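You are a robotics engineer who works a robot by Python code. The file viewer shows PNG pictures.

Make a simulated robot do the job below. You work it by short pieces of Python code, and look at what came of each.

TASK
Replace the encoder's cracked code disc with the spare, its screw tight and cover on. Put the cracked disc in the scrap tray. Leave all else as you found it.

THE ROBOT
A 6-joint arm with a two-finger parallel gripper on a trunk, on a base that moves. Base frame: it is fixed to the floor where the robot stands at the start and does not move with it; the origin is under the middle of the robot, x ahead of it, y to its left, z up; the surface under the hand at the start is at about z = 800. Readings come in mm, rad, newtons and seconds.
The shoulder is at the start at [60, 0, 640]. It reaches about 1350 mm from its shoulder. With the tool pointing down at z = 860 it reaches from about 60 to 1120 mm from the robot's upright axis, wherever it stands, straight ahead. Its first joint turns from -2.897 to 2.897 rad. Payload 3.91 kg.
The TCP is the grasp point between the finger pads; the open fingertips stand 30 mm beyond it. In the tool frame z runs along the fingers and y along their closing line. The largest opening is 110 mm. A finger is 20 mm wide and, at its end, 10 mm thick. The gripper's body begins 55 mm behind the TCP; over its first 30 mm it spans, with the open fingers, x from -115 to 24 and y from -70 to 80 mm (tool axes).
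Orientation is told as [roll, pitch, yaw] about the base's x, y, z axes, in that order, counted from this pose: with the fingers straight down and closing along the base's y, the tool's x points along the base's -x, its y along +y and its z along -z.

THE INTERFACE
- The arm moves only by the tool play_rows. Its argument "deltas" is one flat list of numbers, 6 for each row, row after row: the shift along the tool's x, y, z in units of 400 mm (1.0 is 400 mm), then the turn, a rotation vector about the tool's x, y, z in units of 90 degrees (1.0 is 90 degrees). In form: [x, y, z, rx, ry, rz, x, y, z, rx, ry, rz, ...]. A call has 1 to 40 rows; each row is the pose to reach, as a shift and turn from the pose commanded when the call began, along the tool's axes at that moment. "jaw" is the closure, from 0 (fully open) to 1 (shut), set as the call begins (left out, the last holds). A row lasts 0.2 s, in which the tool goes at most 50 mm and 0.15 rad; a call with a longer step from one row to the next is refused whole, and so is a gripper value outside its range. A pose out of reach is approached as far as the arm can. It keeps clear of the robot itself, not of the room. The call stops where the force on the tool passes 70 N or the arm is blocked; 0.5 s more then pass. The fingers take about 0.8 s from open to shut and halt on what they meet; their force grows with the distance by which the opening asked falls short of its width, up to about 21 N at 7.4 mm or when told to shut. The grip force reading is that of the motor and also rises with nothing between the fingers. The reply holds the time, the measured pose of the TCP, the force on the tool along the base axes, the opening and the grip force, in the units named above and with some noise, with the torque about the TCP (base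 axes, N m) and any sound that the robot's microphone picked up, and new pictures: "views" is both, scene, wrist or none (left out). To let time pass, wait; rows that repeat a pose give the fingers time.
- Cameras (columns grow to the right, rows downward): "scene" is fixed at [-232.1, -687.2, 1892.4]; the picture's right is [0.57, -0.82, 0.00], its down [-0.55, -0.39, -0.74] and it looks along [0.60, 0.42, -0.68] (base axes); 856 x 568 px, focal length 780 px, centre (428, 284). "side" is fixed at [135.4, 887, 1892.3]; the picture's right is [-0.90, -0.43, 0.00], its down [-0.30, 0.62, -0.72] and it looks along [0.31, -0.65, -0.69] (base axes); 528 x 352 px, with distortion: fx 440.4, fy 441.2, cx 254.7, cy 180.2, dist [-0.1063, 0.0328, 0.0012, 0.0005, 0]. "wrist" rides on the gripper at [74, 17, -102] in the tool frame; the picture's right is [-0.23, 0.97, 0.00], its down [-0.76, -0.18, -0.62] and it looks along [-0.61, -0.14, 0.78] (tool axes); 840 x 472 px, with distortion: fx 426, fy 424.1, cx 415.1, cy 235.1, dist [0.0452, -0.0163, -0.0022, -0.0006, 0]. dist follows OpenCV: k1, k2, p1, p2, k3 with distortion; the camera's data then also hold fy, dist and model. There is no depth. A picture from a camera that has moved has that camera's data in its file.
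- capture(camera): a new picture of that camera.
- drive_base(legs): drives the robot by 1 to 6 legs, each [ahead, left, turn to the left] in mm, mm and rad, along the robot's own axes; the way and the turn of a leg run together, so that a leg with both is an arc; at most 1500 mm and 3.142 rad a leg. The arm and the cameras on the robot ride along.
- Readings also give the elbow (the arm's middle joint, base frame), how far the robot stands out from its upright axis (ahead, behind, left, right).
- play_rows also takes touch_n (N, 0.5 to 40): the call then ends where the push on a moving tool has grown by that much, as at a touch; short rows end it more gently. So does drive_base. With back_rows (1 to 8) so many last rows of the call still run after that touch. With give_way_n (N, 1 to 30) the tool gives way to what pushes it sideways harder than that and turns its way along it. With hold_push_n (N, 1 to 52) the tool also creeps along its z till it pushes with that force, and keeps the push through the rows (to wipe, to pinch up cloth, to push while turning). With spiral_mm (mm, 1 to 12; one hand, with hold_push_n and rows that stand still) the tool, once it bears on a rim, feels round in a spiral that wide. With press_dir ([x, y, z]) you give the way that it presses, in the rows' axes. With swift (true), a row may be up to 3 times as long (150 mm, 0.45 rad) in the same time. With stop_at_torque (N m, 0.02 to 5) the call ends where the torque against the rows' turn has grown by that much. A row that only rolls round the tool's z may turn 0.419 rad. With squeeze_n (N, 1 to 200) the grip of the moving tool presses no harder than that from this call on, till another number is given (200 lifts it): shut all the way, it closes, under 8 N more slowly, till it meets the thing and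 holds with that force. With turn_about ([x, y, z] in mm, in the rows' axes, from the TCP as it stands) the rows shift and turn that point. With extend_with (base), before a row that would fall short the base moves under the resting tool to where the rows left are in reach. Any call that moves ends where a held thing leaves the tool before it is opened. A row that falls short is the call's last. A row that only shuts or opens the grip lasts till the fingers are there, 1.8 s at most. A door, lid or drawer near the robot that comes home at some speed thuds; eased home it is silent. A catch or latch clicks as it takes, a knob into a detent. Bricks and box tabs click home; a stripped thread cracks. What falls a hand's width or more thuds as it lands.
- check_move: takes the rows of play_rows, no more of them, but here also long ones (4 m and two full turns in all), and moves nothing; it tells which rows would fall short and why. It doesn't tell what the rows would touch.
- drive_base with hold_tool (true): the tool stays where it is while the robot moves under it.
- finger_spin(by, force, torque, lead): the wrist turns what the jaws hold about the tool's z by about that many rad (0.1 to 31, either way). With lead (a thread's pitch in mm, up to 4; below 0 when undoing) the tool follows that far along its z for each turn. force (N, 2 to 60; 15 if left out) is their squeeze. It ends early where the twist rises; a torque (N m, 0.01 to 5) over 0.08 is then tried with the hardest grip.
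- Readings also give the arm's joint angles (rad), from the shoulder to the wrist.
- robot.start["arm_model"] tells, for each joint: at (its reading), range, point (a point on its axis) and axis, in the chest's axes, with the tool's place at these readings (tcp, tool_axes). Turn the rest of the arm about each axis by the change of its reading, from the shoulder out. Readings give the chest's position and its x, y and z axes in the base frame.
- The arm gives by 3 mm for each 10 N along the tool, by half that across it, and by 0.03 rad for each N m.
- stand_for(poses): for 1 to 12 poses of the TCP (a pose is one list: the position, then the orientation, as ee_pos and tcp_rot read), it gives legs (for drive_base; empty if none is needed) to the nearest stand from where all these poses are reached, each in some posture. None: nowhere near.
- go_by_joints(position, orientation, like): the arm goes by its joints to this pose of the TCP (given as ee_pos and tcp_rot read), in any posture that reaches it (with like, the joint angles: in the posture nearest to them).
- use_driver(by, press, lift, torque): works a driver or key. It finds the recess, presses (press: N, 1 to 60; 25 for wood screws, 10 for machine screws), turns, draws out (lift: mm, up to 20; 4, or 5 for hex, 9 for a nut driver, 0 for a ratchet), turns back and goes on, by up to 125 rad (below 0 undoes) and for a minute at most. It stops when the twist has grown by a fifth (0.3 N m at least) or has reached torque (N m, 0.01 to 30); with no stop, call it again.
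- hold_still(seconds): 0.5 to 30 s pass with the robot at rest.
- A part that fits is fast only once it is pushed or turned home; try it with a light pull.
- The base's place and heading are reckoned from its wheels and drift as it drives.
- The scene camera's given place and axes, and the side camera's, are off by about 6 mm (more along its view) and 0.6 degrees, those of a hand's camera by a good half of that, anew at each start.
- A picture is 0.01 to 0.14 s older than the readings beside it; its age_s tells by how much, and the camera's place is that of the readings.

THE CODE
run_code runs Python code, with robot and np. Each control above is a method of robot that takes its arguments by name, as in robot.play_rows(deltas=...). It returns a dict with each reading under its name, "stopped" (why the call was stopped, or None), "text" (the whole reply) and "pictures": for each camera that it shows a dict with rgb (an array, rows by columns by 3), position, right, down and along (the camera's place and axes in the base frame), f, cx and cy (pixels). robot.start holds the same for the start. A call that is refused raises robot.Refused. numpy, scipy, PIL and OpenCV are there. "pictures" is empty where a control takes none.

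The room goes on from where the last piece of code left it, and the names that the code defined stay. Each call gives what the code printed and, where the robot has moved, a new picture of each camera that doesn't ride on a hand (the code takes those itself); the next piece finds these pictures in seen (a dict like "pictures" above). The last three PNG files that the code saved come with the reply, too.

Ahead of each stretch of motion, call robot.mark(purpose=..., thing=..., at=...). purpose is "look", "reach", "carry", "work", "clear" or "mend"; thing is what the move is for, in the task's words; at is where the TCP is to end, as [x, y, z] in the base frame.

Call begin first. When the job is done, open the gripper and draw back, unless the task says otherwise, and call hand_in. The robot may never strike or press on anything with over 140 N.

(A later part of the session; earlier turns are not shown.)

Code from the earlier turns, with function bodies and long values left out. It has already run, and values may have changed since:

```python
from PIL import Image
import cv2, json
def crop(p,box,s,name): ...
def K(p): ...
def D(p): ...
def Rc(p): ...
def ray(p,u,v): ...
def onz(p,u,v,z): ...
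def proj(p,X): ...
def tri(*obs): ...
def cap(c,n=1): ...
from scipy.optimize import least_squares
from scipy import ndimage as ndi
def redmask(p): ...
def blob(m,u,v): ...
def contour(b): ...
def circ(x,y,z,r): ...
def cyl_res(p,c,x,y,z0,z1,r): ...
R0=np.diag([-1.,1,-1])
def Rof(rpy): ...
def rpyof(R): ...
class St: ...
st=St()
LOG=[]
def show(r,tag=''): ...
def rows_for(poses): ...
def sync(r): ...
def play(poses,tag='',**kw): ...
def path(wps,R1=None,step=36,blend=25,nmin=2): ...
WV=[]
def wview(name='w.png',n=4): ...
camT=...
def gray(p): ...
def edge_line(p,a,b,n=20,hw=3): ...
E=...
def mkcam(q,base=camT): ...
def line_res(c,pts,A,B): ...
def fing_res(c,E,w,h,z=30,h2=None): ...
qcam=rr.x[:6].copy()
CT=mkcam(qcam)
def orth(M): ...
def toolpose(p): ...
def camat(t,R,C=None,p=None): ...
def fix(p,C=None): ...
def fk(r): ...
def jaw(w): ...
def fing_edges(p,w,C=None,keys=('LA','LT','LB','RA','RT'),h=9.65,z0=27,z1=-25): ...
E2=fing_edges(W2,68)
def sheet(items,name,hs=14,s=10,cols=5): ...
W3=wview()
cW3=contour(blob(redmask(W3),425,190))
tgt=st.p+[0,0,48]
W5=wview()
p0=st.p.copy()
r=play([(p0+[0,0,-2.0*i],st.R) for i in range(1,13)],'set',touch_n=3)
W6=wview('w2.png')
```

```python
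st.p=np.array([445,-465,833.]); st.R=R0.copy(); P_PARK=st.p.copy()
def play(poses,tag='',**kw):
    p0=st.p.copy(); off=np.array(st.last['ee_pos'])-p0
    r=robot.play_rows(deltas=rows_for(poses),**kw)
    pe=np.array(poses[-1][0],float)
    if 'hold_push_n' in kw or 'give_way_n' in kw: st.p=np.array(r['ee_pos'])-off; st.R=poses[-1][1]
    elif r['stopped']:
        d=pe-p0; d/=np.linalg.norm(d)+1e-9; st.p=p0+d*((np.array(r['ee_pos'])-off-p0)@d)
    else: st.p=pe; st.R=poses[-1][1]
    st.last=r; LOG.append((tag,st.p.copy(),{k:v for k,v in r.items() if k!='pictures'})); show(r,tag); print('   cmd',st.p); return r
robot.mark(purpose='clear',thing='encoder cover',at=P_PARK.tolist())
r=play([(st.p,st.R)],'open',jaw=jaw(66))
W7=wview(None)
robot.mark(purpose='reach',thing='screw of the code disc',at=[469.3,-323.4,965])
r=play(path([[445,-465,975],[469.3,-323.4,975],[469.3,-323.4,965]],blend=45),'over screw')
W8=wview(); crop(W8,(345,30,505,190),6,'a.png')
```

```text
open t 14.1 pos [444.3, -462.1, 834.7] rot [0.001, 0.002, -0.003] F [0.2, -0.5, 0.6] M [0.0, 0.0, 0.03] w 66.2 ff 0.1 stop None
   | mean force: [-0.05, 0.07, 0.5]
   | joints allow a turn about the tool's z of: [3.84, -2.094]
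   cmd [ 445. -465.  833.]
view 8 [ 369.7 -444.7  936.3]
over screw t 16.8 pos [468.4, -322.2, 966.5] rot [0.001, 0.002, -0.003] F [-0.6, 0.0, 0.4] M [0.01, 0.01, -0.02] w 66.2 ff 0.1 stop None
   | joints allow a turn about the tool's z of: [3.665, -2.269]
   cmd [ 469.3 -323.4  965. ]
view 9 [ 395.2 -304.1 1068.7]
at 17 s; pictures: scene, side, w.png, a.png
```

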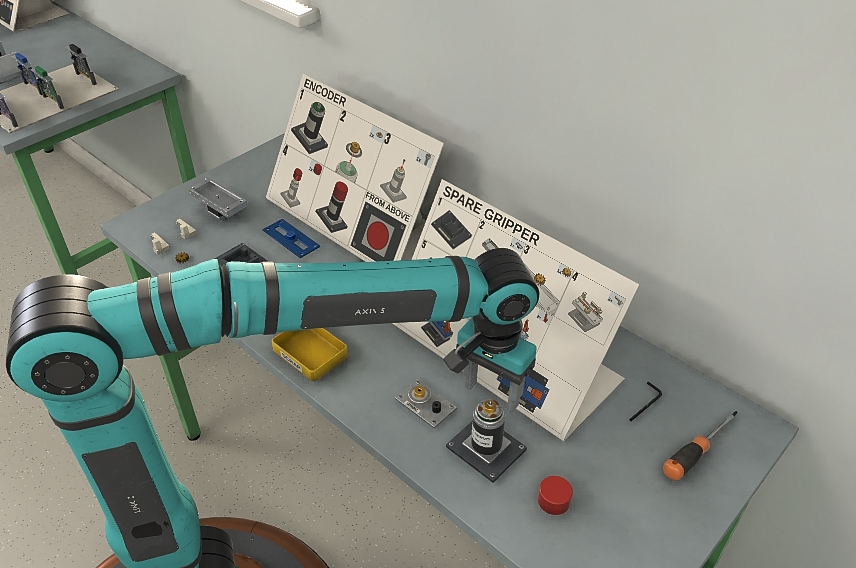

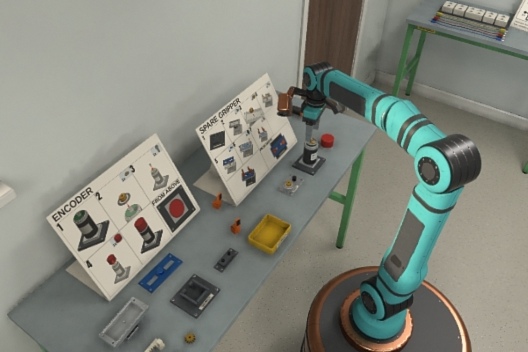

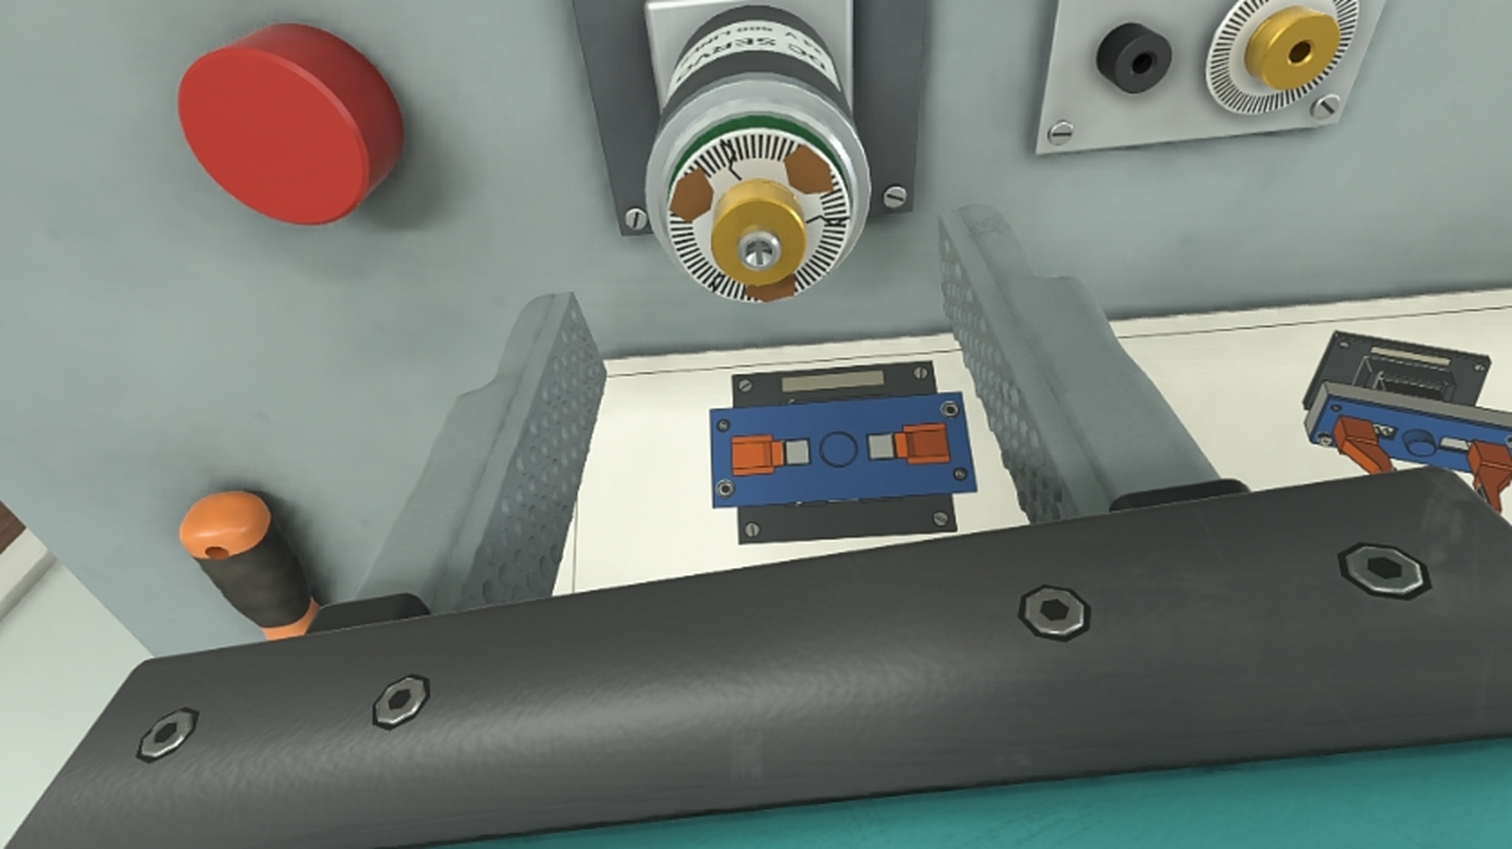

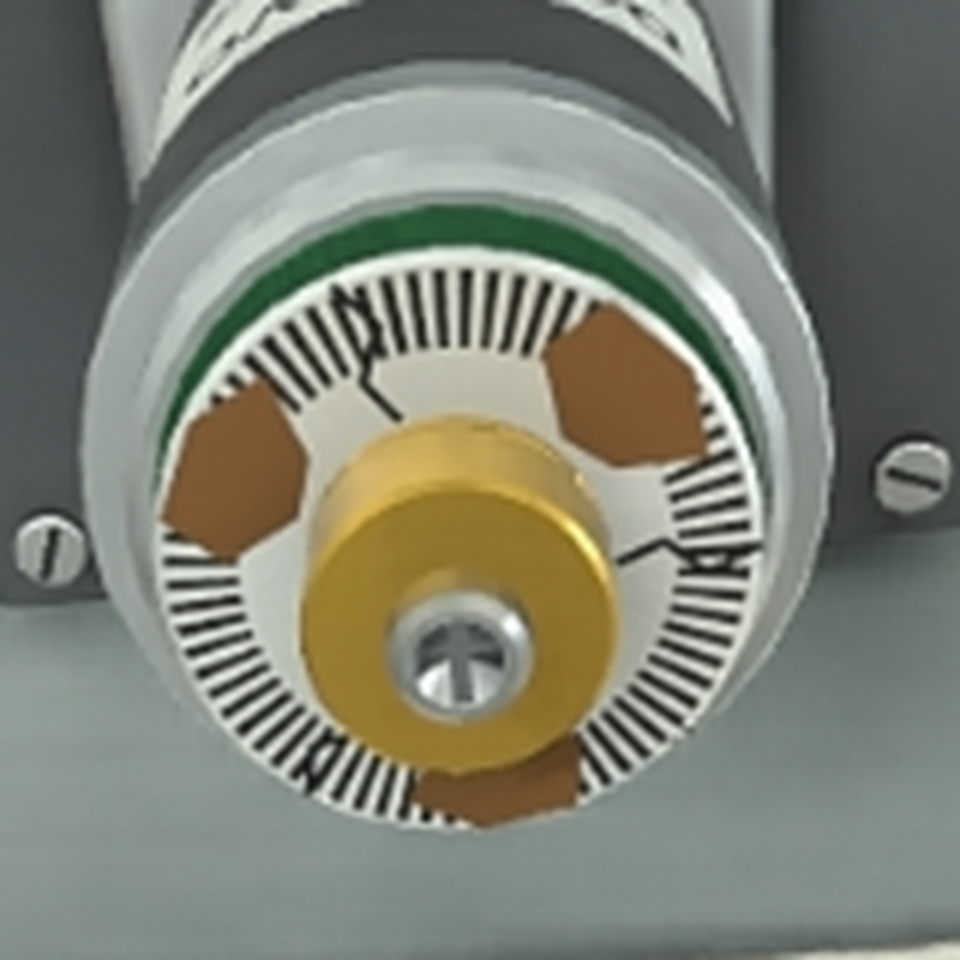

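```python
def topdown(c,X,half,res=0.1):
    g=np.arange(-half,half+1e-6,res); xx,yy=np.meshgrid(g,g,indexing='ij')
    P=np.stack([X[0]+xx.ravel(),X[1]+yy.ravel(),X[2]+0*xx.ravel()],1); uv=fproj(c,P).reshape(len(g),len(g),2).astype(np.float32)
    return cv2.remap(c['rgb'],uv[...,0],uv[...,1],cv2.INTER_CUBIC),g
def fproj(p,X):
    c=(np.atleast_2d(X)-p['position'])@Rc(p); x=c[:,0]/c[:,2];y=c[:,1]/c[:,2]; k1,k2,p1,p2,k3=D(p); r2=x*x+y*y; s=1+k1*r2+k2*r2*r2
    return np.stack([(x*s+2*p1*x*y+p2*(r2+2*x*x))*p['f']+p['cx'],(y*s+p1*(r2+2*y*y)+2*p2*x*y)*p.get('fy',p['f'])+p['cy']],1)
def darkcentre(c,X,search=3.5,rad=2.9):
    # slot or hole centre: darkest compact blob inside a brighter surround
    im,g=topdown(c,X,search+6); a=im.astype(float).mean(2)
    bh=cv2.morphologyEx(a.astype(np.float32),cv2.MORPH_BLACKHAT,cv2.getStructuringElement(cv2.MORPH_ELLIPSE,(31,31)))
    xx,yy=np.meshgrid(g,g,indexing='ij'); sc=ndi.gaussian_filter(bh,10)*(np.hypot(xx,yy)<search)
    i=np.unravel_index(np.argmax(sc),sc.shape); m=np.array([xx[i],yy[i]])
    for it in range(6):
        msk=np.hypot(xx-m[0],yy-m[1])<rad; lo=np.percentile(a[msk],3); hi=np.percentile(a[msk],65); t=(lo+hi)/2
        l,n=ndi.label((a<t)&msk); k=np.argmax(np.bincount(l[np.hypot(xx-m[0],yy-m[1])<1.2],minlength=n+1)[1:])+1
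        w=(l==k)*1.0; m=np.array([(w*xx).sum(),(w*yy).sum()])/w.sum()
    return fproj(c,[X[0]+m[0],X[1]+m[1],X[2]])[0]
man={0:{'eBR':(577.8*1.8,87*1.8)},
 2:{'eBL':(872,193),'pBR':(1024,135),'pBL':(1268,110)},
 3:{'eBL':(915,248),'pBR':(1104,179),'pBL':(1408,150)},
 4:{'pBR':(1101,179),'pBL':(1405,151)},
 5:{'eBL':(892,189),'pBR':(1053,127),'pBL':(1311,101)},
 6:{'eBR':(1216,396),'eFR':(1362,18)},
 7:{'eBR':(1248,441),'eFR':(1421,41)},
 8:{'eBR':(1248,441),'eFR':(1421,41)},
 9:{'eBR':(635,218),'eBL':(895,197),'pBR':(1061,133),'pBL':(1326,106)}}
OBS={}
for i,o in man.items():
    c=fix(WV[i]); OBS[i]={}
    for k,(u,v) in o.items():
        X=onz(c,u/1.8-.3,v/1.8-.3,803 if k[0]=='e' else 799); OBS[i][k]=darkcentre(c,X,1.5)
sheet([(WV[i],*uv) for i,o in OBS.items() for uv in o.values()],'a.png',hs=16,s=6,cols=8)
S1=cap('scene',6); crop(S1,(620,370,750,490),8,'b.png'); crop(W8,(400,118,444,160),20,'c.png')
```

```text
at 17 s; pictures: a.png, b.png, c.png
```

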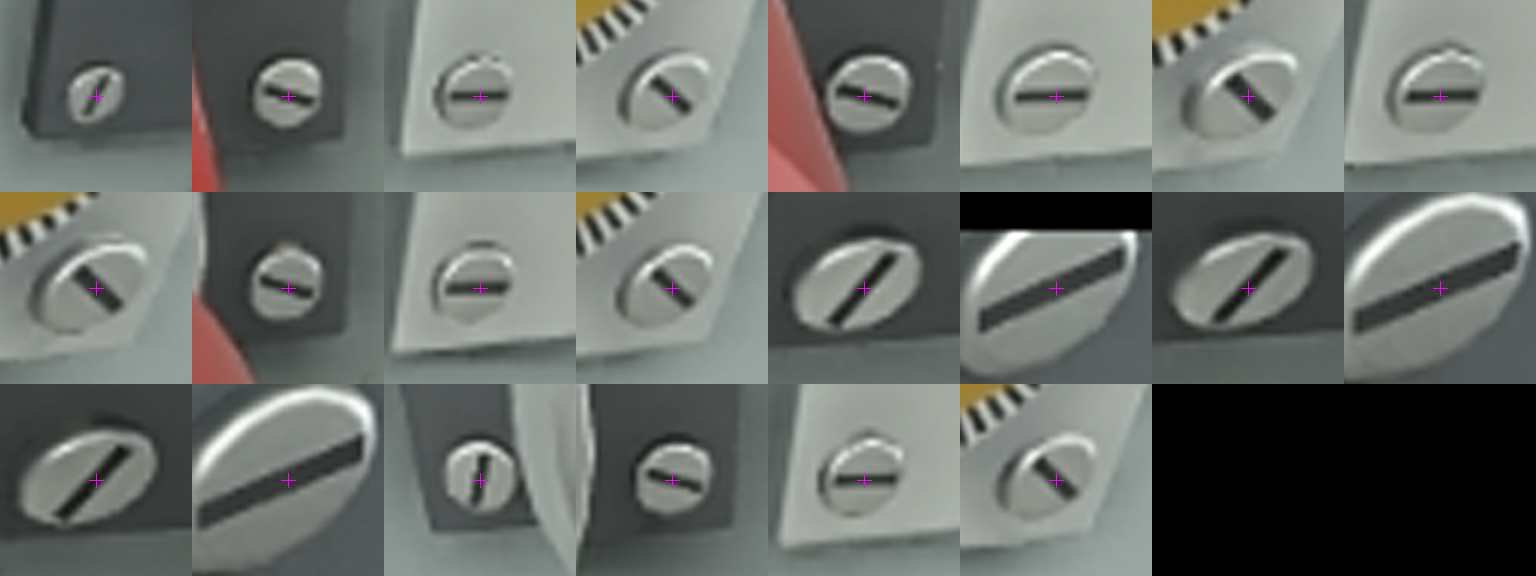

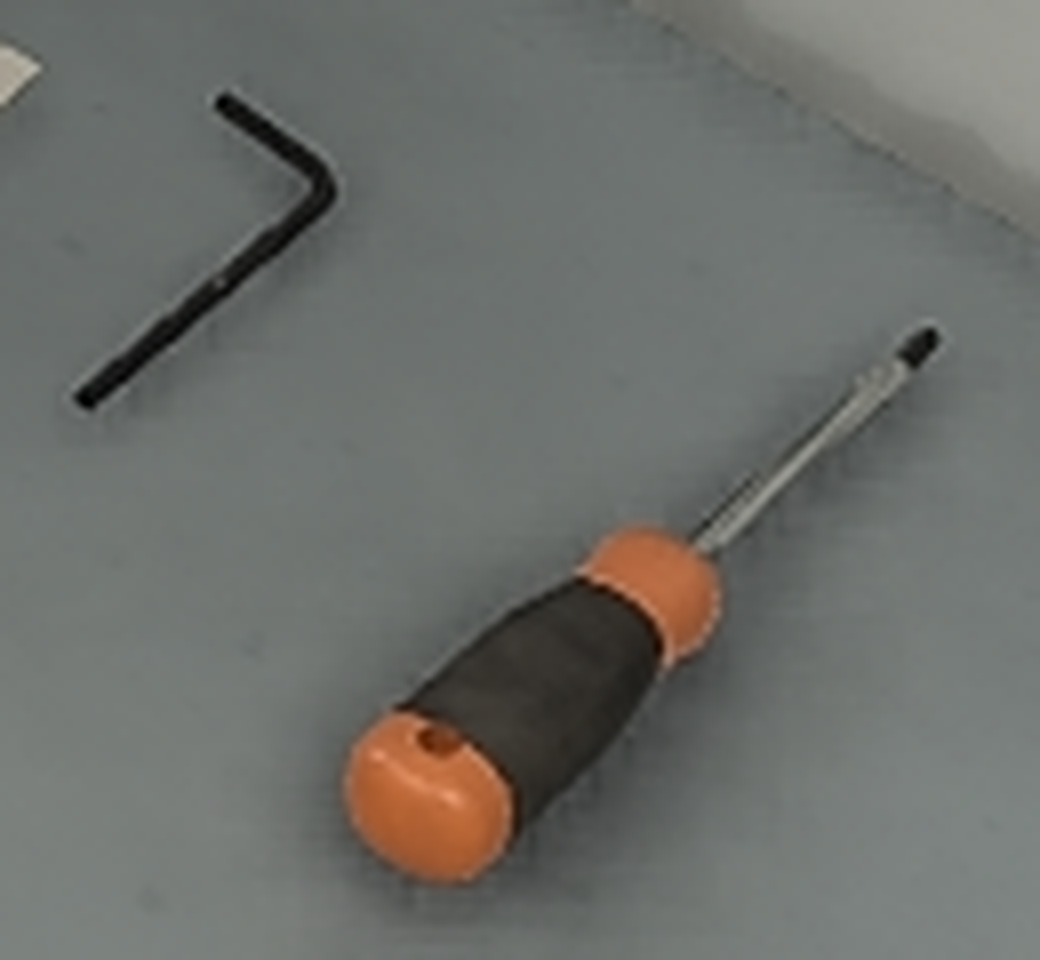

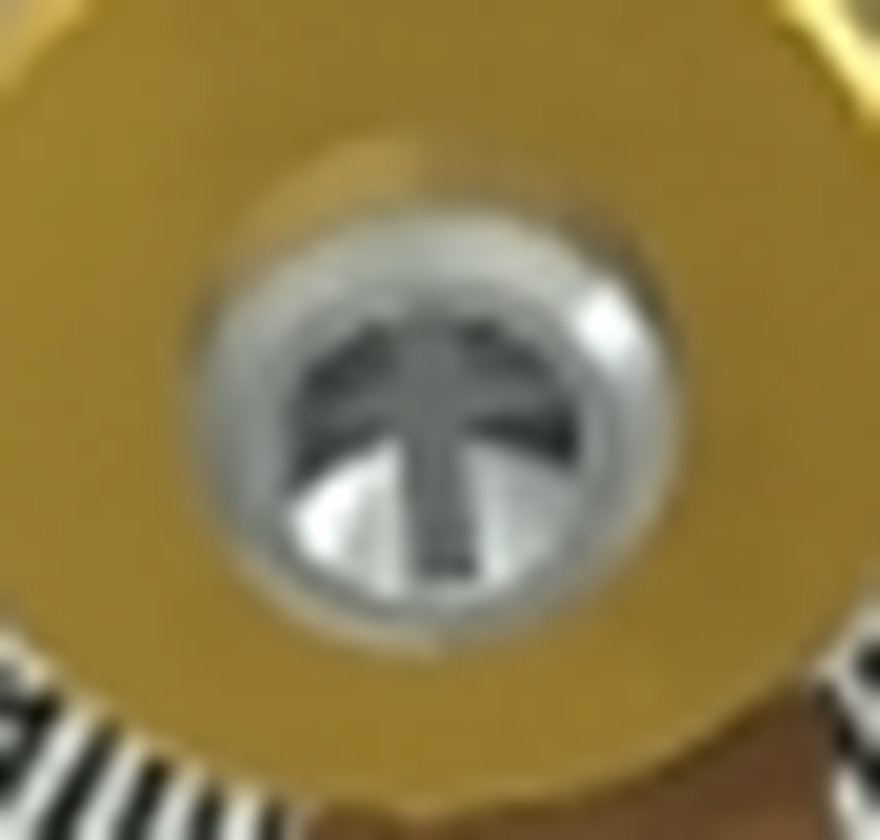

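```python
def undist(p,uv):
    x=cv2.undistortPoints(np.array(uv,float).reshape(-1,1,2),K(p),D(p))[:,0]; return np.c_[x,np.ones(len(x))]
def prior(i):
    t,R=toolpose(WV[i]); e=WV[i]['ee']; rp=(rpyof(R)+WV[i]['rot'])/2
    return np.r_[(t+e)/2,rp]
def holec(c,X,thr=0.55):
    im,g=topdown(c,X,6); a=ndi.gaussian_filter(im.astype(float).mean(2),2); xx,yy=np.meshgrid(g,g,indexing='ij'); rr_=np.hypot(xx,yy)
    lo=np.percentile(a[rr_<2.5],20); hi=np.median(a[(rr_>4.5)&(rr_<5.5)]); l,n=ndi.label(a<lo+(hi-lo)*.35); w=l==l[len(g)//2,len(g)//2]
    return fproj(c,[X[0]+xx[w].mean(),X[1]+yy[w].mean(),X[2]])[0],2*np.sqrt(w.sum()*.01/np.pi)
man={0:{'post':(814.2*1.8,18.3*1.8)},2:{'post':(1095,71),'spare':(1237,61)},3:{'post':(1203,103),'spare':(1388,93)},4:{'post':(1200,103),'spare':(1385,93)},5:{'post':(1131,59),'spare':(1282,47)},9:{'post':(1141,62),'spare':(1300,51)}}
for i,o in man.items():
    c=fix(WV[i])
    for k,(u,v) in o.items():
        OBS[i][k],dd=holec(c,onz(c,u/1.8-.3,v/1.8-.3,812)); print(i,k,OBS[i][k],round(dd,2))
POSE={}; LM={}; CIR={}; AX={}; CE={}   # CIR[name]=[axis,z,r]; CE[(view,name)]=edge px
FE=[(E,110.),({k:E2[k] for k in('LA','LT','LB','RA')},67.9)]
def camv(i): return camat(POSE[i][:3],Rof(POSE[i][3:]),CT,WV[i])
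def fres(c,E,w,h,dw):
    out=[];Rm=Rc(c)
    for k,e in E.items():
        y=-(w+dw)/2 if k[0]=='L' else (w+dw)/2
        A,B={'A':([h,y,30],[h,y,-30]),'B':([-h,y,30],[-h,y,-30]),'T':([h,y,30],[-h,y,30])}[k[1]]
        n=np.cross(np.array(A,float)-c['position'],np.array(B,float)-c['position']); n/=np.linalg.norm(n)
        d=undist(c,e); d/=np.linalg.norm(d,axis=1)[:,None]; out.append(d@Rm.T@n*426)
    return np.concatenate(out)
def BA(verbose=True):
    global CT,qcam
    vs=sorted(set(OBS)|{v for v,n in CE})
    for i in vs: POSE.setdefault(i,prior(i)); OBS.setdefault(i,{})
    for i in vs:
        for k,uv in OBS[i].items():
            if k not in LM: LM[k]=onz(camv(i),*uv,803)
    ls=sorted(LM); ax=sorted(AX); cs=sorted(CIR); PR={i:prior(i) for i in vs}
    x0=np.r_[qcam,9.65,0,np.concatenate([POSE[i] for i in vs]),np.concatenate([LM[k] for k in ls]),np.ravel([AX[k] for k in ax]),np.ravel([CIR[k][1:] for k in cs])]
    UD={k:undist(camT,e) for k,e in CE.items()}
    def unpack(x):
        o=8; P={i:x[o+6*j:o+6*j+6] for j,i in enumerate(vs)}; o+=6*len(vs)
        L={k:x[o+3*j:o+3*j+3] for j,k in enumerate(ls)}; o+=3*len(ls)
        A={k:x[o+2*j:o+2*j+2] for j,k in enumerate(ax)}; o+=2*len(ax)
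        C={k:x[o+2*j:o+2*j+2] for j,k in enumerate(cs)}; return P,L,A,C
    def f(x,rep=False):
        P,L,A,C=unpack(x); ct=mkcam(x[:6]); out=[x[:3]/5,x[3:6]/.006,[x[7]/.5],(x[8:]-x0[8:])*1e-3]
        for e,w in FE: out.append(fres(ct,e,w,x[6],x[7])/0.8)
        cams={i:camat(P[i][:3],Rof(P[i][3:]),ct) for i in vs}
        for i in vs:
            out.append((P[i]-PR[i])/np.array([.6,.6,.6,.002,.002,.002]))
            if OBS[i]:
                e=(fproj(cams[i],np.array([L[k] for k in OBS[i]]))-np.array(list(OBS[i].values()))).ravel(); out.append(e/.2)
                if rep and i>=rep: print('v',i,'pts rms %.2f'%np.sqrt(np.mean(e**2)),'pose',P[i][:3],P[i][3:]*1000,'-cmd',P[i][:3]-WV[i]['cmd'],'-read',P[i][:3]-PR[i][:3])
        for (i,k),d in UD.items():
            c=cams[i]; dd=d@Rc(c).T; s=(C[k][0]-c['position'][2])/dd[:,2]; X=c['position']+dd*s[:,None]
            e=(np.hypot(*(X[:,:2]-A[CIR[k][0]]).T)-C[k][1])*426/s; out.append(e/.6)
            if rep and i>=rep and np.sqrt(np.mean(e**2))>.4: print('  circ',i,k,'%.2f'%np.sqrt(np.mean(e**2)))
        for grp in('e','pB pF'):
            zs=[L[k][2] for k in ls if any(k.startswith(g) for g in grp.split())]
            out.append((np.array(zs)-np.mean(zs))/.05)
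        return np.concatenate(out)
    rr=least_squares(f,x0,x_scale='jac',loss='soft_l1',f_scale=1.5,max_nfev=25)
    P,L,A,C=unpack(rr.x); POSE.update(P); LM.update(L); AX.update(A)
    for k in cs: CIR[k]=[CIR[k][0],*C[k]]
    qcam=rr.x[:6].copy(); CT=mkcam(qcam)
    if verbose:
        f(rr.x,verbose); print('cam',qcam[:3],qcam[3:]*57.3,rr.x[6:8]); print({k:v.round(2).tolist() for k,v in LM.items()}); print(AX); print({k:(v[0],round(float(v[1]),2),round(float(v[2]),2)) for k,v in CIR.items()})
BA()
```

```text
0 post [814.24  18.  ] 5.04
2 post [607.92  38.88] 5.35
2 spare [686.73  33.4 ] 5.47
3 post [668.15  57.73] 5.42
3 spare [770.48  51.5 ] 5.45
4 post [666.58  58.01] 5.44
4 spare [769.1  51.6] 5.49
5 post [627.89  32.43] 5.33
5 spare [712.18  26.25] 5.41
9 post [634.08  34.63] 5.36
9 spare [721.69  28.36] 5.44
v 2 pts rms 0.54 pose [ 462.76 -315.03  988.55] [ 1.88  2.23 -2.25] -cmd [-0.24  2.97  3.55] -read [0.15 0.7  0.69]
v 3 pts rms 0.59 pose [ 468.26 -321.81  927.82] [1.93 0.85 0.24] -cmd [-0.24  2.19  2.82] -read [ 0.35  0.98 -0.47]
v 4 pts rms 0.78 pose [ 468.05 -321.68  928.29] [ 4.16  2.16 -0.66] -cmd [-0.75  1.82  3.29] -read [-0.09  0.33 -0.06]
v 5 pts rms 0.27 pose [ 468.16 -321.97  975.69] [ 6.27  4.7  -3.18] -cmd [-0.64  1.53  2.69] -read [0.33 0.97 0.86]
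v 6 pts rms 0.05 pose [ 444.15 -464.52  848.53] [-1.9  -1.12 -3.29] -cmd [-0.85  0.48  0.53] -read [-0.3  -0.71 -0.26]
v 7 pts rms 0.05 pose [ 444.35 -463.62  832.42] [-0.62  0.72 -2.16] -cmd [-0.75 -0.22 -1.88] -read [-0.89 -0.34 -1.64]
v 8 pts rms 0.04 pose [ 443.29 -463.97  833.1 ] [-0.67  2.47 -2.97] -cmd [-1.71  1.03  0.1 ] -read [-0.88 -1.91 -1.25]
v 9 pts rms 0.23 pose [ 469.42 -320.55  965.98] [ 2.01  1.32 -1.45] -cmd [0.12 2.85 0.98] -read [ 0.46  1.36 -0.49]
cam [-3.98 -3.16  5.95] [ 0.18 -0.23 -0.03] [9.64 0.05]
{'eBR': [501.67, -370.86, 803.47], 'post': [488.26, -203.18, 807.01], 'eBL': [514.35, -281.12, 803.44], 'pBR': [506.09, -225.07, 802.66], 'pBL': [517.78, -143.24, 802.66], 'spare': [495.12, -159.63, 810.64], 'eFR': [424.76, -359.56, 803.43]}
{}
{}
at 17 s; pictures: none, as the robot has not moved
```

```python
for i in OBS:
    for k in('post','spare'): OBS[i].pop(k,None)
LM.pop('post');LM.pop('spare')
for i,uv in {3:(1139,4),4:(1136,4)}.items(): pass
BA()
def circ_edges(c,x,y,z,r,a0=0,a1=360,n=36,hw=2.5,ch=None,sign=0,mask=None):
    an=np.radians(np.linspace(a0,a1,n,endpoint=False)); dirs=np.stack([np.cos(an),np.sin(an),0*an],1); C=np.array([x,y,z])
    P=fproj(c,C+r*dirs); T=fproj(c,C+r*dirs+.05*np.stack([-np.sin(an),np.cos(an),0*an],1))-P; T/=np.linalg.norm(T,axis=1)[:,None]
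    N=np.stack([T[:,1],-T[:,0]],1); N*=np.sign(((fproj(c,C+(r+.1)*dirs)-P)*N).sum(1))[:,None]
    im=ndi.gaussian_filter(c['rgb'].astype(np.float32),(.5,.5,0)); s=np.arange(-hw,hw+.01,.125); out=[]
    for p,t,nn in zip(P,T,N):
        if not(3<p[0]<836 and 3<p[1]<468): continue
        q=(p+s[None,:,None]*nn+np.array([-1,0,1])[:,None,None]*t).astype(np.float32)
        pr=cv2.remap(im,q[...,0],q[...,1],cv2.INTER_CUBIC).mean(0); pr=ndi.gaussian_filter1d(pr,3,axis=0,mode='nearest'); g=np.gradient(pr,axis=0)
        d=np.linalg.norm(g,axis=1) if ch is None else g@np.array(ch,float)
        i=np.argmax(d)
        if 3<i<len(s)-4 and d[i]>.25: out.append(p+nn*s[i])
    return np.array(out)
def overlay(c,box,s,name,circs=(),pts=()):
    a=np.array(Image.fromarray(c['rgb']).crop(box).resize(((box[2]-box[0])*s,(box[3]-box[1])*s),Image.BICUBIC))
    tr=lambda q: np.round((np.array(q)+.5-box[:2])*s-.5).astype(int)
    for cc in circs:
        for q in tr(fproj(c,circ(*cc))): cv2.circle(a,(int(q[0]),int(q[1])),1,(0,255,255),-1)
    for e in pts:
        if len(e):
            for q in tr(e): cv2.circle(a,(int(q[0]),int(q[1])),2,(255,0,255),-1)
    if name: Image.fromarray(a).save(name)
    return a
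def fitc(c,px,z):
    X=np.array([onz(c,u,v,z) for u,v in px])[:,:2]; A=np.c_[2*X,np.ones(len(X))]; s=np.linalg.lstsq(A,(X**2).sum(1),rcond=None)[0]; return s[0],s[1],np.sqrt(s[2]+s[0]**2+s[1]**2)
cen=(LM['eBL']+LM['eFR'])/2; print('plate centre',cen)
c9=camv(9); z6=lambda L:[(345+u/6-.5,30+v/6-.5) for u,v in L]
for n,L in {'disc':[(460,246),(155,540),(768,540),(460,828),(250,330),(680,330)],'hubtop':[(302,630),(620,630),(460,775),(460,478)],'flange':[(82,455),(835,450),(460,84),(200,185),(720,185)],'screwtop':[(388,650),(535,650),(460,719),(460,590)]}.items():
    zz=min(np.arange(860,930,.1),key=lambda z:abs(fitc(c9,z6(L),z)[0]-cen[0])); print(n,zz,fitc(c9,z6(L),zz))
```

```text
v 2 pts rms 0.02 pose [ 462.48 -316.02  987.57] [-1.51  2.35 -0.93] -cmd [-0.52  1.98  2.57] -read [-0.12 -0.29 -0.29]
v 3 pts rms 0.34 pose [ 467.96 -322.81  928.4 ] [ 2.67  3.57 -1.59] -cmd [-0.54  1.19  3.4 ] -read [ 0.05 -0.03  0.11]
v 4 pts rms 0.04 pose [ 468.15 -321.85  928.08] [ 2.8   4.12 -2.2 ] -cmd [-0.65  1.65  3.08] -read [ 0.01  0.16 -0.28]
v 5 pts rms 0.03 pose [ 467.7  -322.97  975.17] [ 3.58  4.7  -1.24] -cmd [-1.1   0.53  2.17] -read [-0.12 -0.02  0.33]
v 6 pts rms 0.02 pose [ 444.94 -463.83  849.35] [-0.54 -2.31 -1.93] -cmd [-0.06  1.17  1.35] -read [ 0.49 -0.02  0.56]
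v 7 pts rms 0.03 pose [ 445.14 -462.9   833.64] [ 0.31 -0.52 -0.93] -cmd [ 0.04  0.5  -0.66] -read [-0.09  0.39 -0.42]
v 8 pts rms 0.02 pose [ 444.12 -463.21  834.24] [ 0.33  1.13 -1.83] -cmd [-0.88  1.79  1.24] -read [-0.05 -1.15 -0.1 ]
v 9 pts rms 0.14 pose [ 468.64 -321.76  966.39] [-1.02  2.07 -1.2 ] -cmd [-0.66  1.64  1.39] -read [-0.32  0.15 -0.07]
cam [-3.33 -3.23  4.75] [ 0.18 -0.24 -0.11] [9.71 0.91]
{'eBR': [498.76, -371.66, 808.91], 'eBL': [511.06, -282.85, 808.91], 'pBR': [502.63, -227.9, 808.65], 'pBL': [513.86, -147.72, 808.64], 'eFR': [423.49, -360.95, 808.91]}
{}
{}
plate centre [ 467.28 -321.9   808.91]
disc 904.7000000000102 (np.float64(467.28819568769916), np.float64(-321.3590686218109), np.float64(20.035556141710835))
hubtop 915.4000000000126 (np.float64(467.27946614502275), np.float64(-321.5116264316972), np.float64(9.94759481052105))
flange 892.4000000000074 (np.float64(467.28289797530334), np.float64(-321.50317339928654), np.float64(25.978892398356265))
screwtop 918.6000000000133 (np.float64(467.27038455218985), np.float64(-321.5073281108012), np.float64(4.415106912567089))
at 17 s; pictures: none, as the robot has not moved
```

```python
for i in OBS:
    for k in OBS[i]:
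        o=OBS[i][k]; OBS[i][k]=darkcentre(camv(i),LM[k],1.0,3.35); 
        if np.linalg.norm(o-OBS[i][k])>.15: print(i,k,o-OBS[i][k])
c3=camv(3)
z18=lambda L:[(u/1.8-.3,v/1.8-.3) for u,v in L]
AX['enc']=np.array([467.3,-321.5]); CIR.update({'disc':['enc',904.7,20.],'hub':['enc',915.4,9.95],'flange':['enc',892.4,26.]})
def ce(i,k,arcs,**kw):
    c=camv(i); a,z,rr_=CIR[k]; es=[circ_edges(c,*AX[a],z,rr_,a0,a1,max(3,int((a1-a0)/12)),**kw) for a0,a1 in arcs]; CE[(i,k)]=np.vstack([e for e in es if len(e)])
ce(9,'disc',[(110,260),(20,40),(-45,-15)],hw=2); ce(9,'hub',[(-80,80)],hw=2,ch=[-.3,0,1]); ce(9,'flange',[(55,110),(-125,-70)],hw=2)
ce(5,'flange',[(90,110),(-125,-105)],hw=2); ce(5,'disc',[(150,215)],hw=2)
c2=camv(2); zz=lambda L:[(545+u/6-.5,v/6-.5) for u,v in L]
for n,L in {'sdisc':[(577,250),(740,393),(1033,80),(900,335),(640,110),(1000,225)],'shub':[(735,230),(810,318),(973,160),(895,85),(915,275)],'post':[(300,265),(355,328),(468,210),(410,150),(440,285)]}.items():
    for z in(812,816,820,824,828): print(n,z,np.round(fitc(c2,zz(L),z),2))
overlay(camv(9),(345,30,505,190),6,'a.png',[(467.3,-321.5,915.4,4.4),(467.3,-321.5,919,4.4)],[e for (i,k),e in CE.items() if i==9])
crop(WV[3],(590,0,830,120),6,'b.png')
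```

```text
3 eBL [-0.38 -0.11]
3 pBR [ 0.52 -0.02]
3 pBL [-0.3 -0.3]
4 pBR [-0.37  0.  ]
4 pBL [-0.29 -0.25]
5 eBL [0.2  0.08]
5 pBR [ 0.3  -0.01]
6 eBR [ 0.43 -0.55]
6 eFR [ 0.92 -0.4 ]
7 eBR [-0.29  0.33]
7 eFR [ 0.96 -0.37]
8 eBR [ 0.51 -0.56]
8 eFR [ 1.4 -0.6]
9 eBR [ 0.04 -0.2 ]
9 eBL [-0.34 -0.09]
9 pBR [-0.3  0. ]
9 pBL [0.13 0.12]
sdisc 812 [ 490.26 -167.34   20.04]
sdisc 816 [ 488.82 -169.31   19.75]
sdisc 820 [ 487.37 -171.28   19.45]
sdisc 824 [ 485.93 -173.24   19.16]
sdisc 828 [ 484.48 -175.21   18.86]
shub 812 [ 493.13 -162.65   10.59]
shub 816 [ 491.64 -164.69   10.44]
shub 820 [ 490.16 -166.72   10.28]
shub 824 [ 488.67 -168.76   10.13]
shub 828 [ 487.19 -170.8     9.97]
post 812 [ 485.6  -206.55    8.  ]
post 816 [ 484.23 -207.94    7.88]
post 820 [ 482.85 -209.33    7.76]
post 824 [ 481.47 -210.73    7.65]
post 828 [ 480.1  -212.12    7.53]
at 17 s; pictures: a.png, b.png
```

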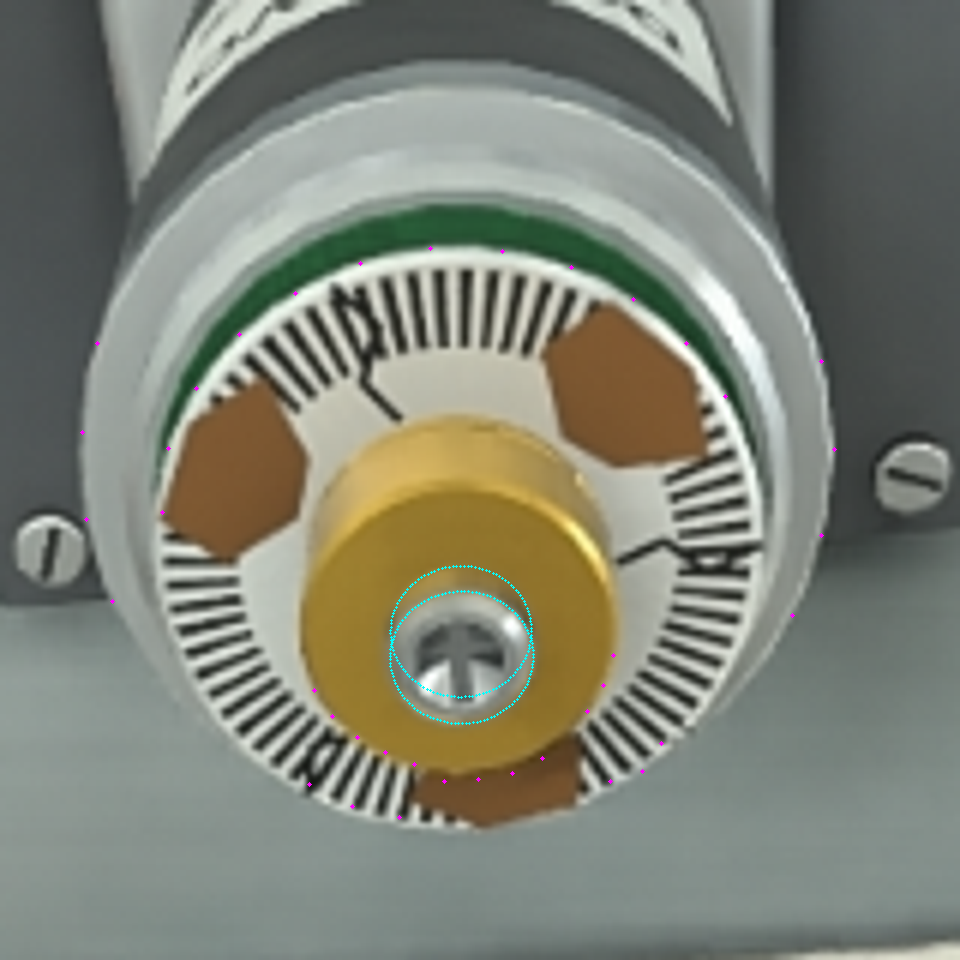

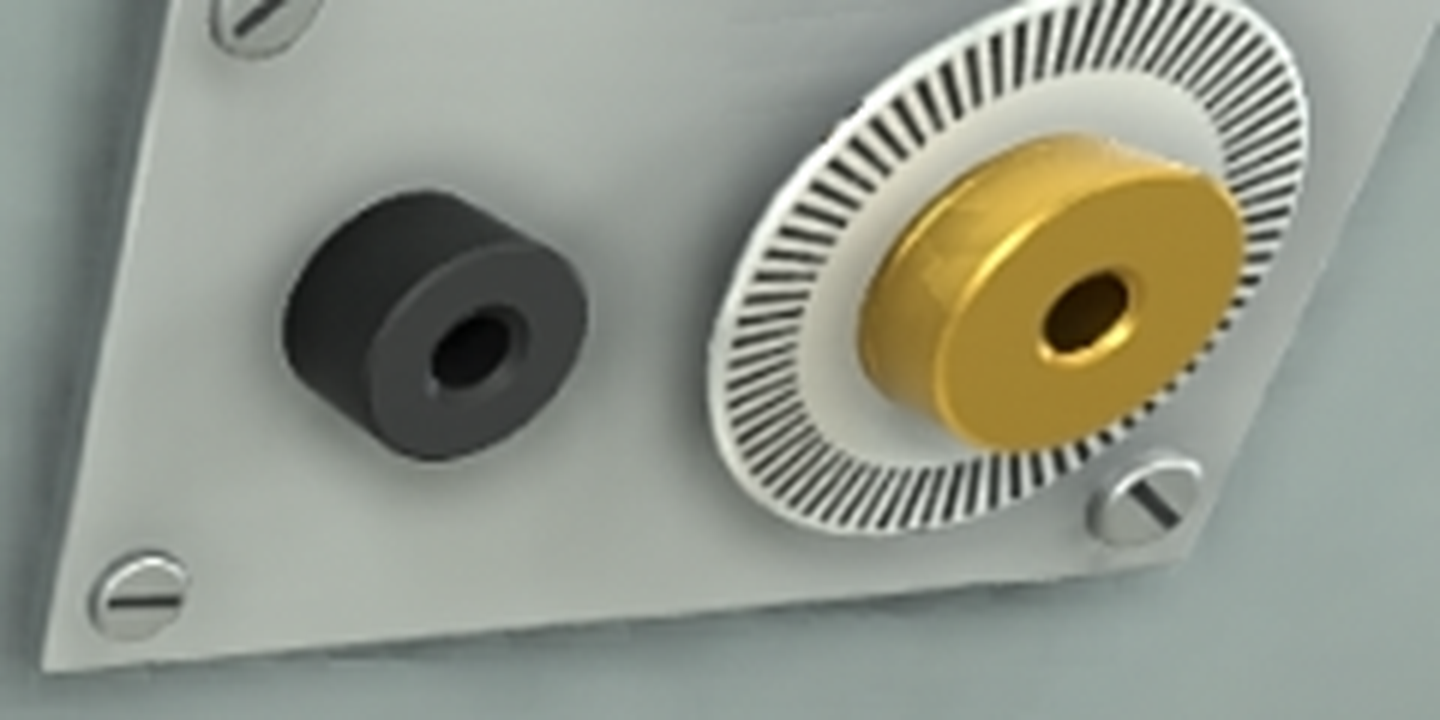

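```python
ims=[topdown(camv(i),LM[k],7,.05)[0] for i,k in [(7,'eFR'),(7,'eBR'),(9,'eBR'),(9,'eBL'),(3,'pBR'),(3,'pBL'),(9,'pBR'),(9,'pBL')]]
Image.fromarray(np.vstack([np.hstack(ims[:4]),np.hstack(ims[4:])])).save('a.png')
from scipy.special import erf
def slotfit(c,X,guess=True):
    if guess: X=onz(c,*darkcentre(c,X,2.5,3.0),X[2])
    im,g=topdown(c,X,5,.15); a=im.astype(float).mean(2); xx,yy=np.meshgrid(g,g,indexing='ij'); m=np.hypot(xx,yy)<2.8
    w=np.clip(np.median(a[m])-a-10,0,None)*m; an=.5*np.arctan2(2*(w*xx*yy).sum(),(w*(xx*xx-yy*yy)).sum()); q=np.array([0,0,an,3.1,.6,.35,np.median(a[m]),90,0,0])
    for it in range(2):
        u0=(xx-q[0])*np.cos(q[2])+(yy-q[1])*np.sin(q[2]); v0=-(xx-q[0])*np.sin(q[2])+(yy-q[1])*np.cos(q[2]); m=(np.hypot(u0,v0)<3.75)&(abs(v0)<2); x,y,b=xx[m],yy[m],a[m]
        def f(q):
            u=(x-q[0])*np.cos(q[2])+(y-q[1])*np.sin(q[2]); v=-(x-q[0])*np.sin(q[2])+(y-q[1])*np.cos(q[2])
            box=lambda t,h:(erf((t+h)/q[5])-erf((t-h)/q[5]))/2
            return q[6]+q[8]*u+q[9]*v-q[7]*box(u,q[3])*box(v,q[4])-b
        q=least_squares(f,q,loss='soft_l1',f_scale=6).x
    return fproj(c,[X[0]+q[0],X[1]+q[1],X[2]])[0],q
for i in OBS:
    for k in OBS[i]:
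        o=OBS[i][k]; OBS[i][k],q=slotfit(camv(i),LM[k]); print(i,k,o-OBS[i][k],q[2:6])
BA()
```

```text
0 eBR [-0.05  0.1 ] [-0.49  2.81  0.68  0.51]
2 eBL [-0.16 -0.02] [1.06 3.2  0.   0.67]
2 pBR [0.11 0.  ] [1.35 3.01 0.41 0.48]
2 pBL [0.01 0.05] [0.76 2.95 0.5  0.33]
3 eBL [-0.29 -0.07] [1.06 3.05 0.51 0.37]
3 pBR [0.24 0.01] [1.36 3.05 0.45 0.38]
3 pBL [-0.08 -0.09] [0.76 3.05 0.54 0.25]
4 pBR [0.05 0.01] [1.36 3.04 0.5  0.36]
4 pBL [-0.1  -0.09] [0.77 3.01 0.54 0.25]
5 eBL [0.13 0.03] [1.06 3.02 0.51 0.41]
5 pBR [0.16 0.01] [1.35 3.02 0.59 0.39]
5 pBL [-0.04 -0.04] [0.76 2.94 0.49 0.32]
6 eBR [ 0.45 -0.47] [-0.51  3.48  0.54 -0.33]
6 eFR [-0.07  0.04] [-1.34  3.04  0.57  0.18]
7 eBR [ 0.18 -0.18] [-0.5   3.15  0.54  0.32]
7 eFR [-0.1   0.07] [-1.35  3.04  0.58  0.17]
8 eBR [ 0.03 -0.  ] [-0.51  3.07  0.55  0.31]
8 eFR [-0.03  0.07] [-1.34  3.08  0.59  0.17]
9 eBR [-0.03  0.15] [-0.53  3.    0.56  0.39]
9 eBL [-0.22 -0.05] [1.07 3.12 0.48 0.44]
9 pBR [-0.03  0.  ] [1.36 3.05 0.47 0.4 ]
9 pBL [-0.01  0.  ] [0.76 2.96 0.52 0.3 ]
v 2 pts rms 0.04 pose [ 462.42 -316.05  987.81] [-0.74  2.31 -1.66] -cmd [-0.58  1.95  2.81] -read [-0.18 -0.32 -0.05]
v 3 pts rms 0.06 pose [ 468.02 -322.69  928.37] [ 0.95  3.66 -1.24] -cmd [-0.48  1.31  3.37] -read [0.11 0.1  0.08]
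v 4 pts rms 0.02 pose [ 468.13 -322.11  928.08] [ 2.3   4.17 -1.51] -cmd [-0.67  1.39  3.08] -read [-0.01 -0.1  -0.27]
v 5 pts rms 0.05 pose [ 467.96 -322.55  974.78] [ 3.05  3.99 -0.83] -cmd [-0.84  0.95  1.78] -read [ 0.14  0.39 -0.05]
v 6 pts rms 0.03 pose [ 445.17 -463.44  848.87] [-0.85 -2.56 -0.75] -cmd [0.17 1.56 0.87] -read [0.71 0.37 0.08]
v 7 pts rms 0.01 pose [ 444.88 -463.2   834.01] [ 0.61 -0.42 -1.55] -cmd [-0.22  0.2  -0.29] -read [-0.36  0.09 -0.05]
v 8 pts rms 0.02 pose [ 444.02 -463.09  834.23] [ 0.36  1.41 -2.08] -cmd [-0.98  1.91  1.23] -read [-0.14 -1.03 -0.12]
v 9 pts rms 0.04 pose [ 468.58 -322.07  966.64] [ 0.02  2.4  -1.82] -cmd [-0.72  1.33  1.64] -read [-0.39 -0.16  0.18]
  circ 9 disc 0.44
  circ 9 hub 0.69
cam [-3.31 -3.22  4.78] [ 0.18 -0.26 -0.12] [9.71 0.91]
{'eBR': [498.69, -371.86, 809.11], 'eBL': [511.16, -282.68, 809.11], 'pBR': [503.53, -227.37, 806.7], 'pBL': [514.94, -146.43, 806.7], 'eFR': [423.38, -361.29, 809.11]}
{'enc': array([ 463.47, -321.06])}
{'disc': ('enc', 913.09, 18.78), 'hub': ('enc', 924.77, 9.04), 'flange': ('enc', 902.18, 24.53)}
at 17 s; pictures: a.png
```

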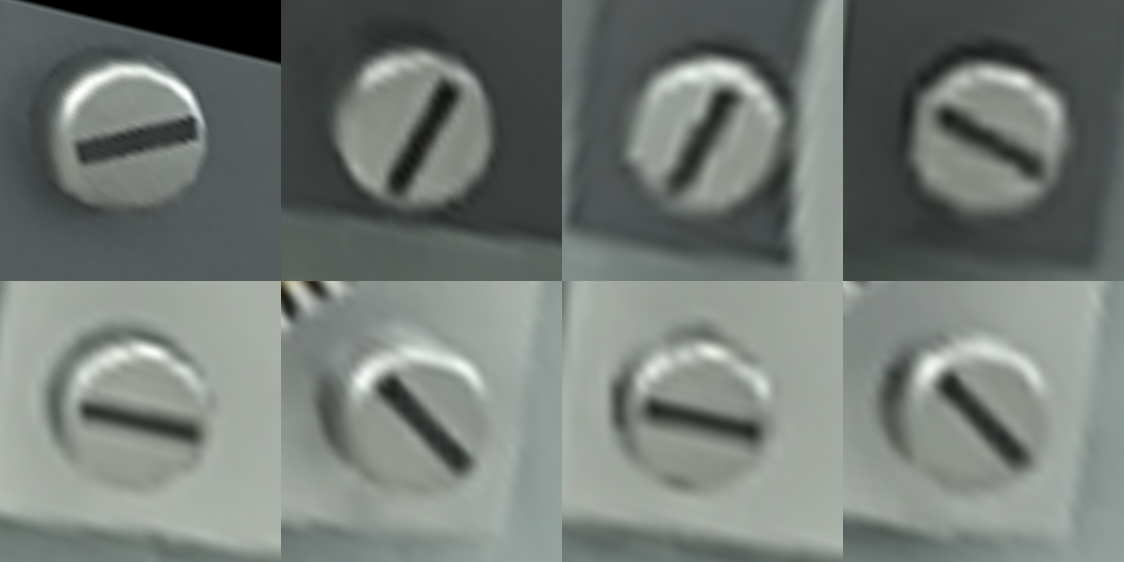

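```python
import inspect
EXTRA=[lambda P,L,A,C:(A['enc']-(L['eBL'][:2]+L['eFR'][:2])/2)/.05]
def BA(verbose=True):
    global CT,qcam
    vs=sorted(set(OBS)|{v for v,n in CE})
    for i in vs: POSE.setdefault(i,prior(i)); OBS.setdefault(i,{})
    for i in vs:
        for k,uv in OBS[i].items():
            if k not in LM: LM[k]=onz(camv(i),*uv,808)
    ls=sorted(LM); ax=sorted(AX); cs=sorted(CIR); PR={i:prior(i) for i in vs}
    x0=np.r_[qcam,9.7,0.9,np.concatenate([POSE[i] for i in vs]),np.concatenate([LM[k] for k in ls]),np.ravel([AX[k] for k in ax]),np.ravel([CIR[k][1:] for k in cs])]
    UD={k:undist(camT,e) for k,e in CE.items()}
    def unpack(x):
        o=8; P={i:x[o+6*j:o+6*j+6] for j,i in enumerate(vs)}; o+=6*len(vs)
        L={k:x[o+3*j:o+3*j+3] for j,k in enumerate(ls)}; o+=3*len(ls)
        A={k:x[o+2*j:o+2*j+2] for j,k in enumerate(ax)}; o+=2*len(ax)
        C={k:x[o+2*j:o+2*j+2] for j,k in enumerate(cs)}; return P,L,A,C
    cache={}
    def memo(key,fn):
        if key not in cache: cache[key]=fn()
        return cache[key]
    def f(x,rep=False):
        P,L,A,C=unpack(x); kc=x[:8].tobytes(); ct=memo(kc,lambda:mkcam(x[:6])); out=[x[:3]/5,x[3:6]/.006,[x[7]/.7],(x[8:]-x0[8:])*1e-2]
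        out+=memo((kc,'f'),lambda:[fres(ct,e,w,x[6],x[7])/0.8 for e,w in FE])
        cams={i:memo((kc,P[i].tobytes()),lambda:camat(P[i][:3],Rof(P[i][3:]),ct)) for i in vs}
        for i in vs:
            out.append((P[i]-PR[i])/np.array([.5,.5,.5,.0015,.0015,.0015]))
            if OBS[i]:
                e=(fproj(cams[i],np.array([L[k] for k in OBS[i]]))-np.array(list(OBS[i].values()))).ravel(); out.append(e/.15)
                if rep and i>=rep: print('v',i,list(OBS[i]),'rms %.2f'%np.sqrt(np.mean(e**2)),'pose',P[i][:3],P[i][3:]*1000,'-cmd',P[i][:3]-WV[i]['cmd'],'-read',P[i][:3]-PR[i][:3])
        for (i,k),d in UD.items():
            c=cams[i]; dd=d@Rc(c).T; s=(C[k][0]-c['position'][2])/dd[:,2]; X=c['position']+dd*s[:,None]
            e=(np.hypot(*(X[:,:2]-A[CIR[k][0]]).T)-C[k][1])*426/s; out.append(e/.7)
            if rep and i>=rep and np.sqrt(np.mean(e**2))>.4: print('  circ',i,k,'%.2f'%np.sqrt(np.mean(e**2)))
        for grp in('e','p'):
            zs=[L[k][2] for k in ls if k.startswith(grp)]; out.append((np.array(zs)-np.mean(zs))/.05)
        for g in EXTRA: out.append(np.atleast_1d(g(P,L,A,C)))
        return np.concatenate(out)
    rr=least_squares(f,x0,x_scale='jac',loss='soft_l1',f_scale=1.5,max_nfev=15)
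    P,L,A,C=unpack(rr.x); POSE.update(P); LM.update(L); AX.update(A)
    for k in cs: CIR[k]=[CIR[k][0],*C[k]]
    qcam=rr.x[:6].copy(); CT=mkcam(qcam)
    if verbose:
        f(rr.x,verbose); print('cam',qcam[:3],qcam[3:]*57.3,rr.x[6:8]); print(AX); print({k:(round(float(v[1]),2),round(float(v[2]),2)) for k,v in CIR.items()})
AX['enc']=np.array([467.3,-321.5]); CIR.update({'disc':['enc',904.7,20.],'hub':['enc',915.4,9.95],'flange':['enc',892.4,26.]})
ce(9,'hub',[(-80,80)],hw=1.5,ch=[-.5,-.5,1])
BA(9)
def track(i,keys):
    POSE.setdefault(i,prior(i)); OBS.setdefault(i,{}); c=camv(i)
    for k in keys:
        u,v=fproj(c,LM[k])[0]
        if not(8<u<832 and 5<v<465): continue
        try: uv,q=slotfit(c,LM[k])
        except Exception as e: print(k,'fail'); continue
        ok=2.7<q[3]<3.4 and .3<q[4]<.8
        if ok: OBS[i][k]=uv
        else: print(k,'rejected',q[2:6])
def moveto_true(i,X): return WV[i]['cmd']+np.array(X,float)-POSE[i][:3]
tgt=moveto_true(9,[*AX['enc'],951.5])
robot.mark(purpose='reach',thing='screw of the code disc',at=(tgt-[0,0,5]).tolist())
r=play(path([tgt],step=6,nmin=4),'near screw',jaw=jaw(16))
W9=wview(); track(10,LM); BA(10)
overlay(camv(10),(345,50,505,210),6,'a.png',[(*AX['enc'],CIR[k][1],CIR[k][2]) for k in CIR])
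```

```text
v 9 ['eBR', 'eBL', 'pBR', 'pBL'] rms 0.04 pose [ 468.51 -322.11  966.6 ] [ 0.29  1.84 -1.71] -cmd [-0.79  1.29  1.6 ] -read [-0.45 -0.19  0.14]
  circ 9 disc 0.44
cam [-3.26 -3.31  4.67] [ 0.15 -0.25 -0.14] [9.72 0.96]
{'enc': array([ 467.25, -321.85])}
{'disc': (904.23, 19.89), 'hub': (914.86, 10.07), 'flange': (892.79, 25.95)}
near screw t 17.9 pos [467.4, -322.9, 950.7] rot [0.003, 0.002, -0.003] F [0.5, 0.2, 0.0] M [0.01, 0.02, -0.01] w 16.3 ff 0.0 stop None
   | joints allow a turn about the tool's z of: [3.665, -2.269]
   cmd [ 468.04 -323.15  949.9 ]
view 10 [ 392.3 -304.8 1054.2]
eBL rejected [1.06 3.63 0.52 0.39]
v 10 ['eBR', 'pBR', 'pBL'] rms 0.03 pose [ 467.25 -322.28  951.88] [ 2.03  2.26 -1.87] -cmd [-0.79  0.87  1.99] -read [0.4  0.31 0.7 ]
cam [-3.26 -3.33  4.68] [ 0.15 -0.26 -0.15] [9.72 0.96]
{'enc': array([ 467.14, -321.92])}
{'disc': (904.24, 19.87), 'hub': (914.87, 10.06), 'flange': (892.8, 25.93)}
at 18 s; pictures: scene, side, w.png, a.png
```

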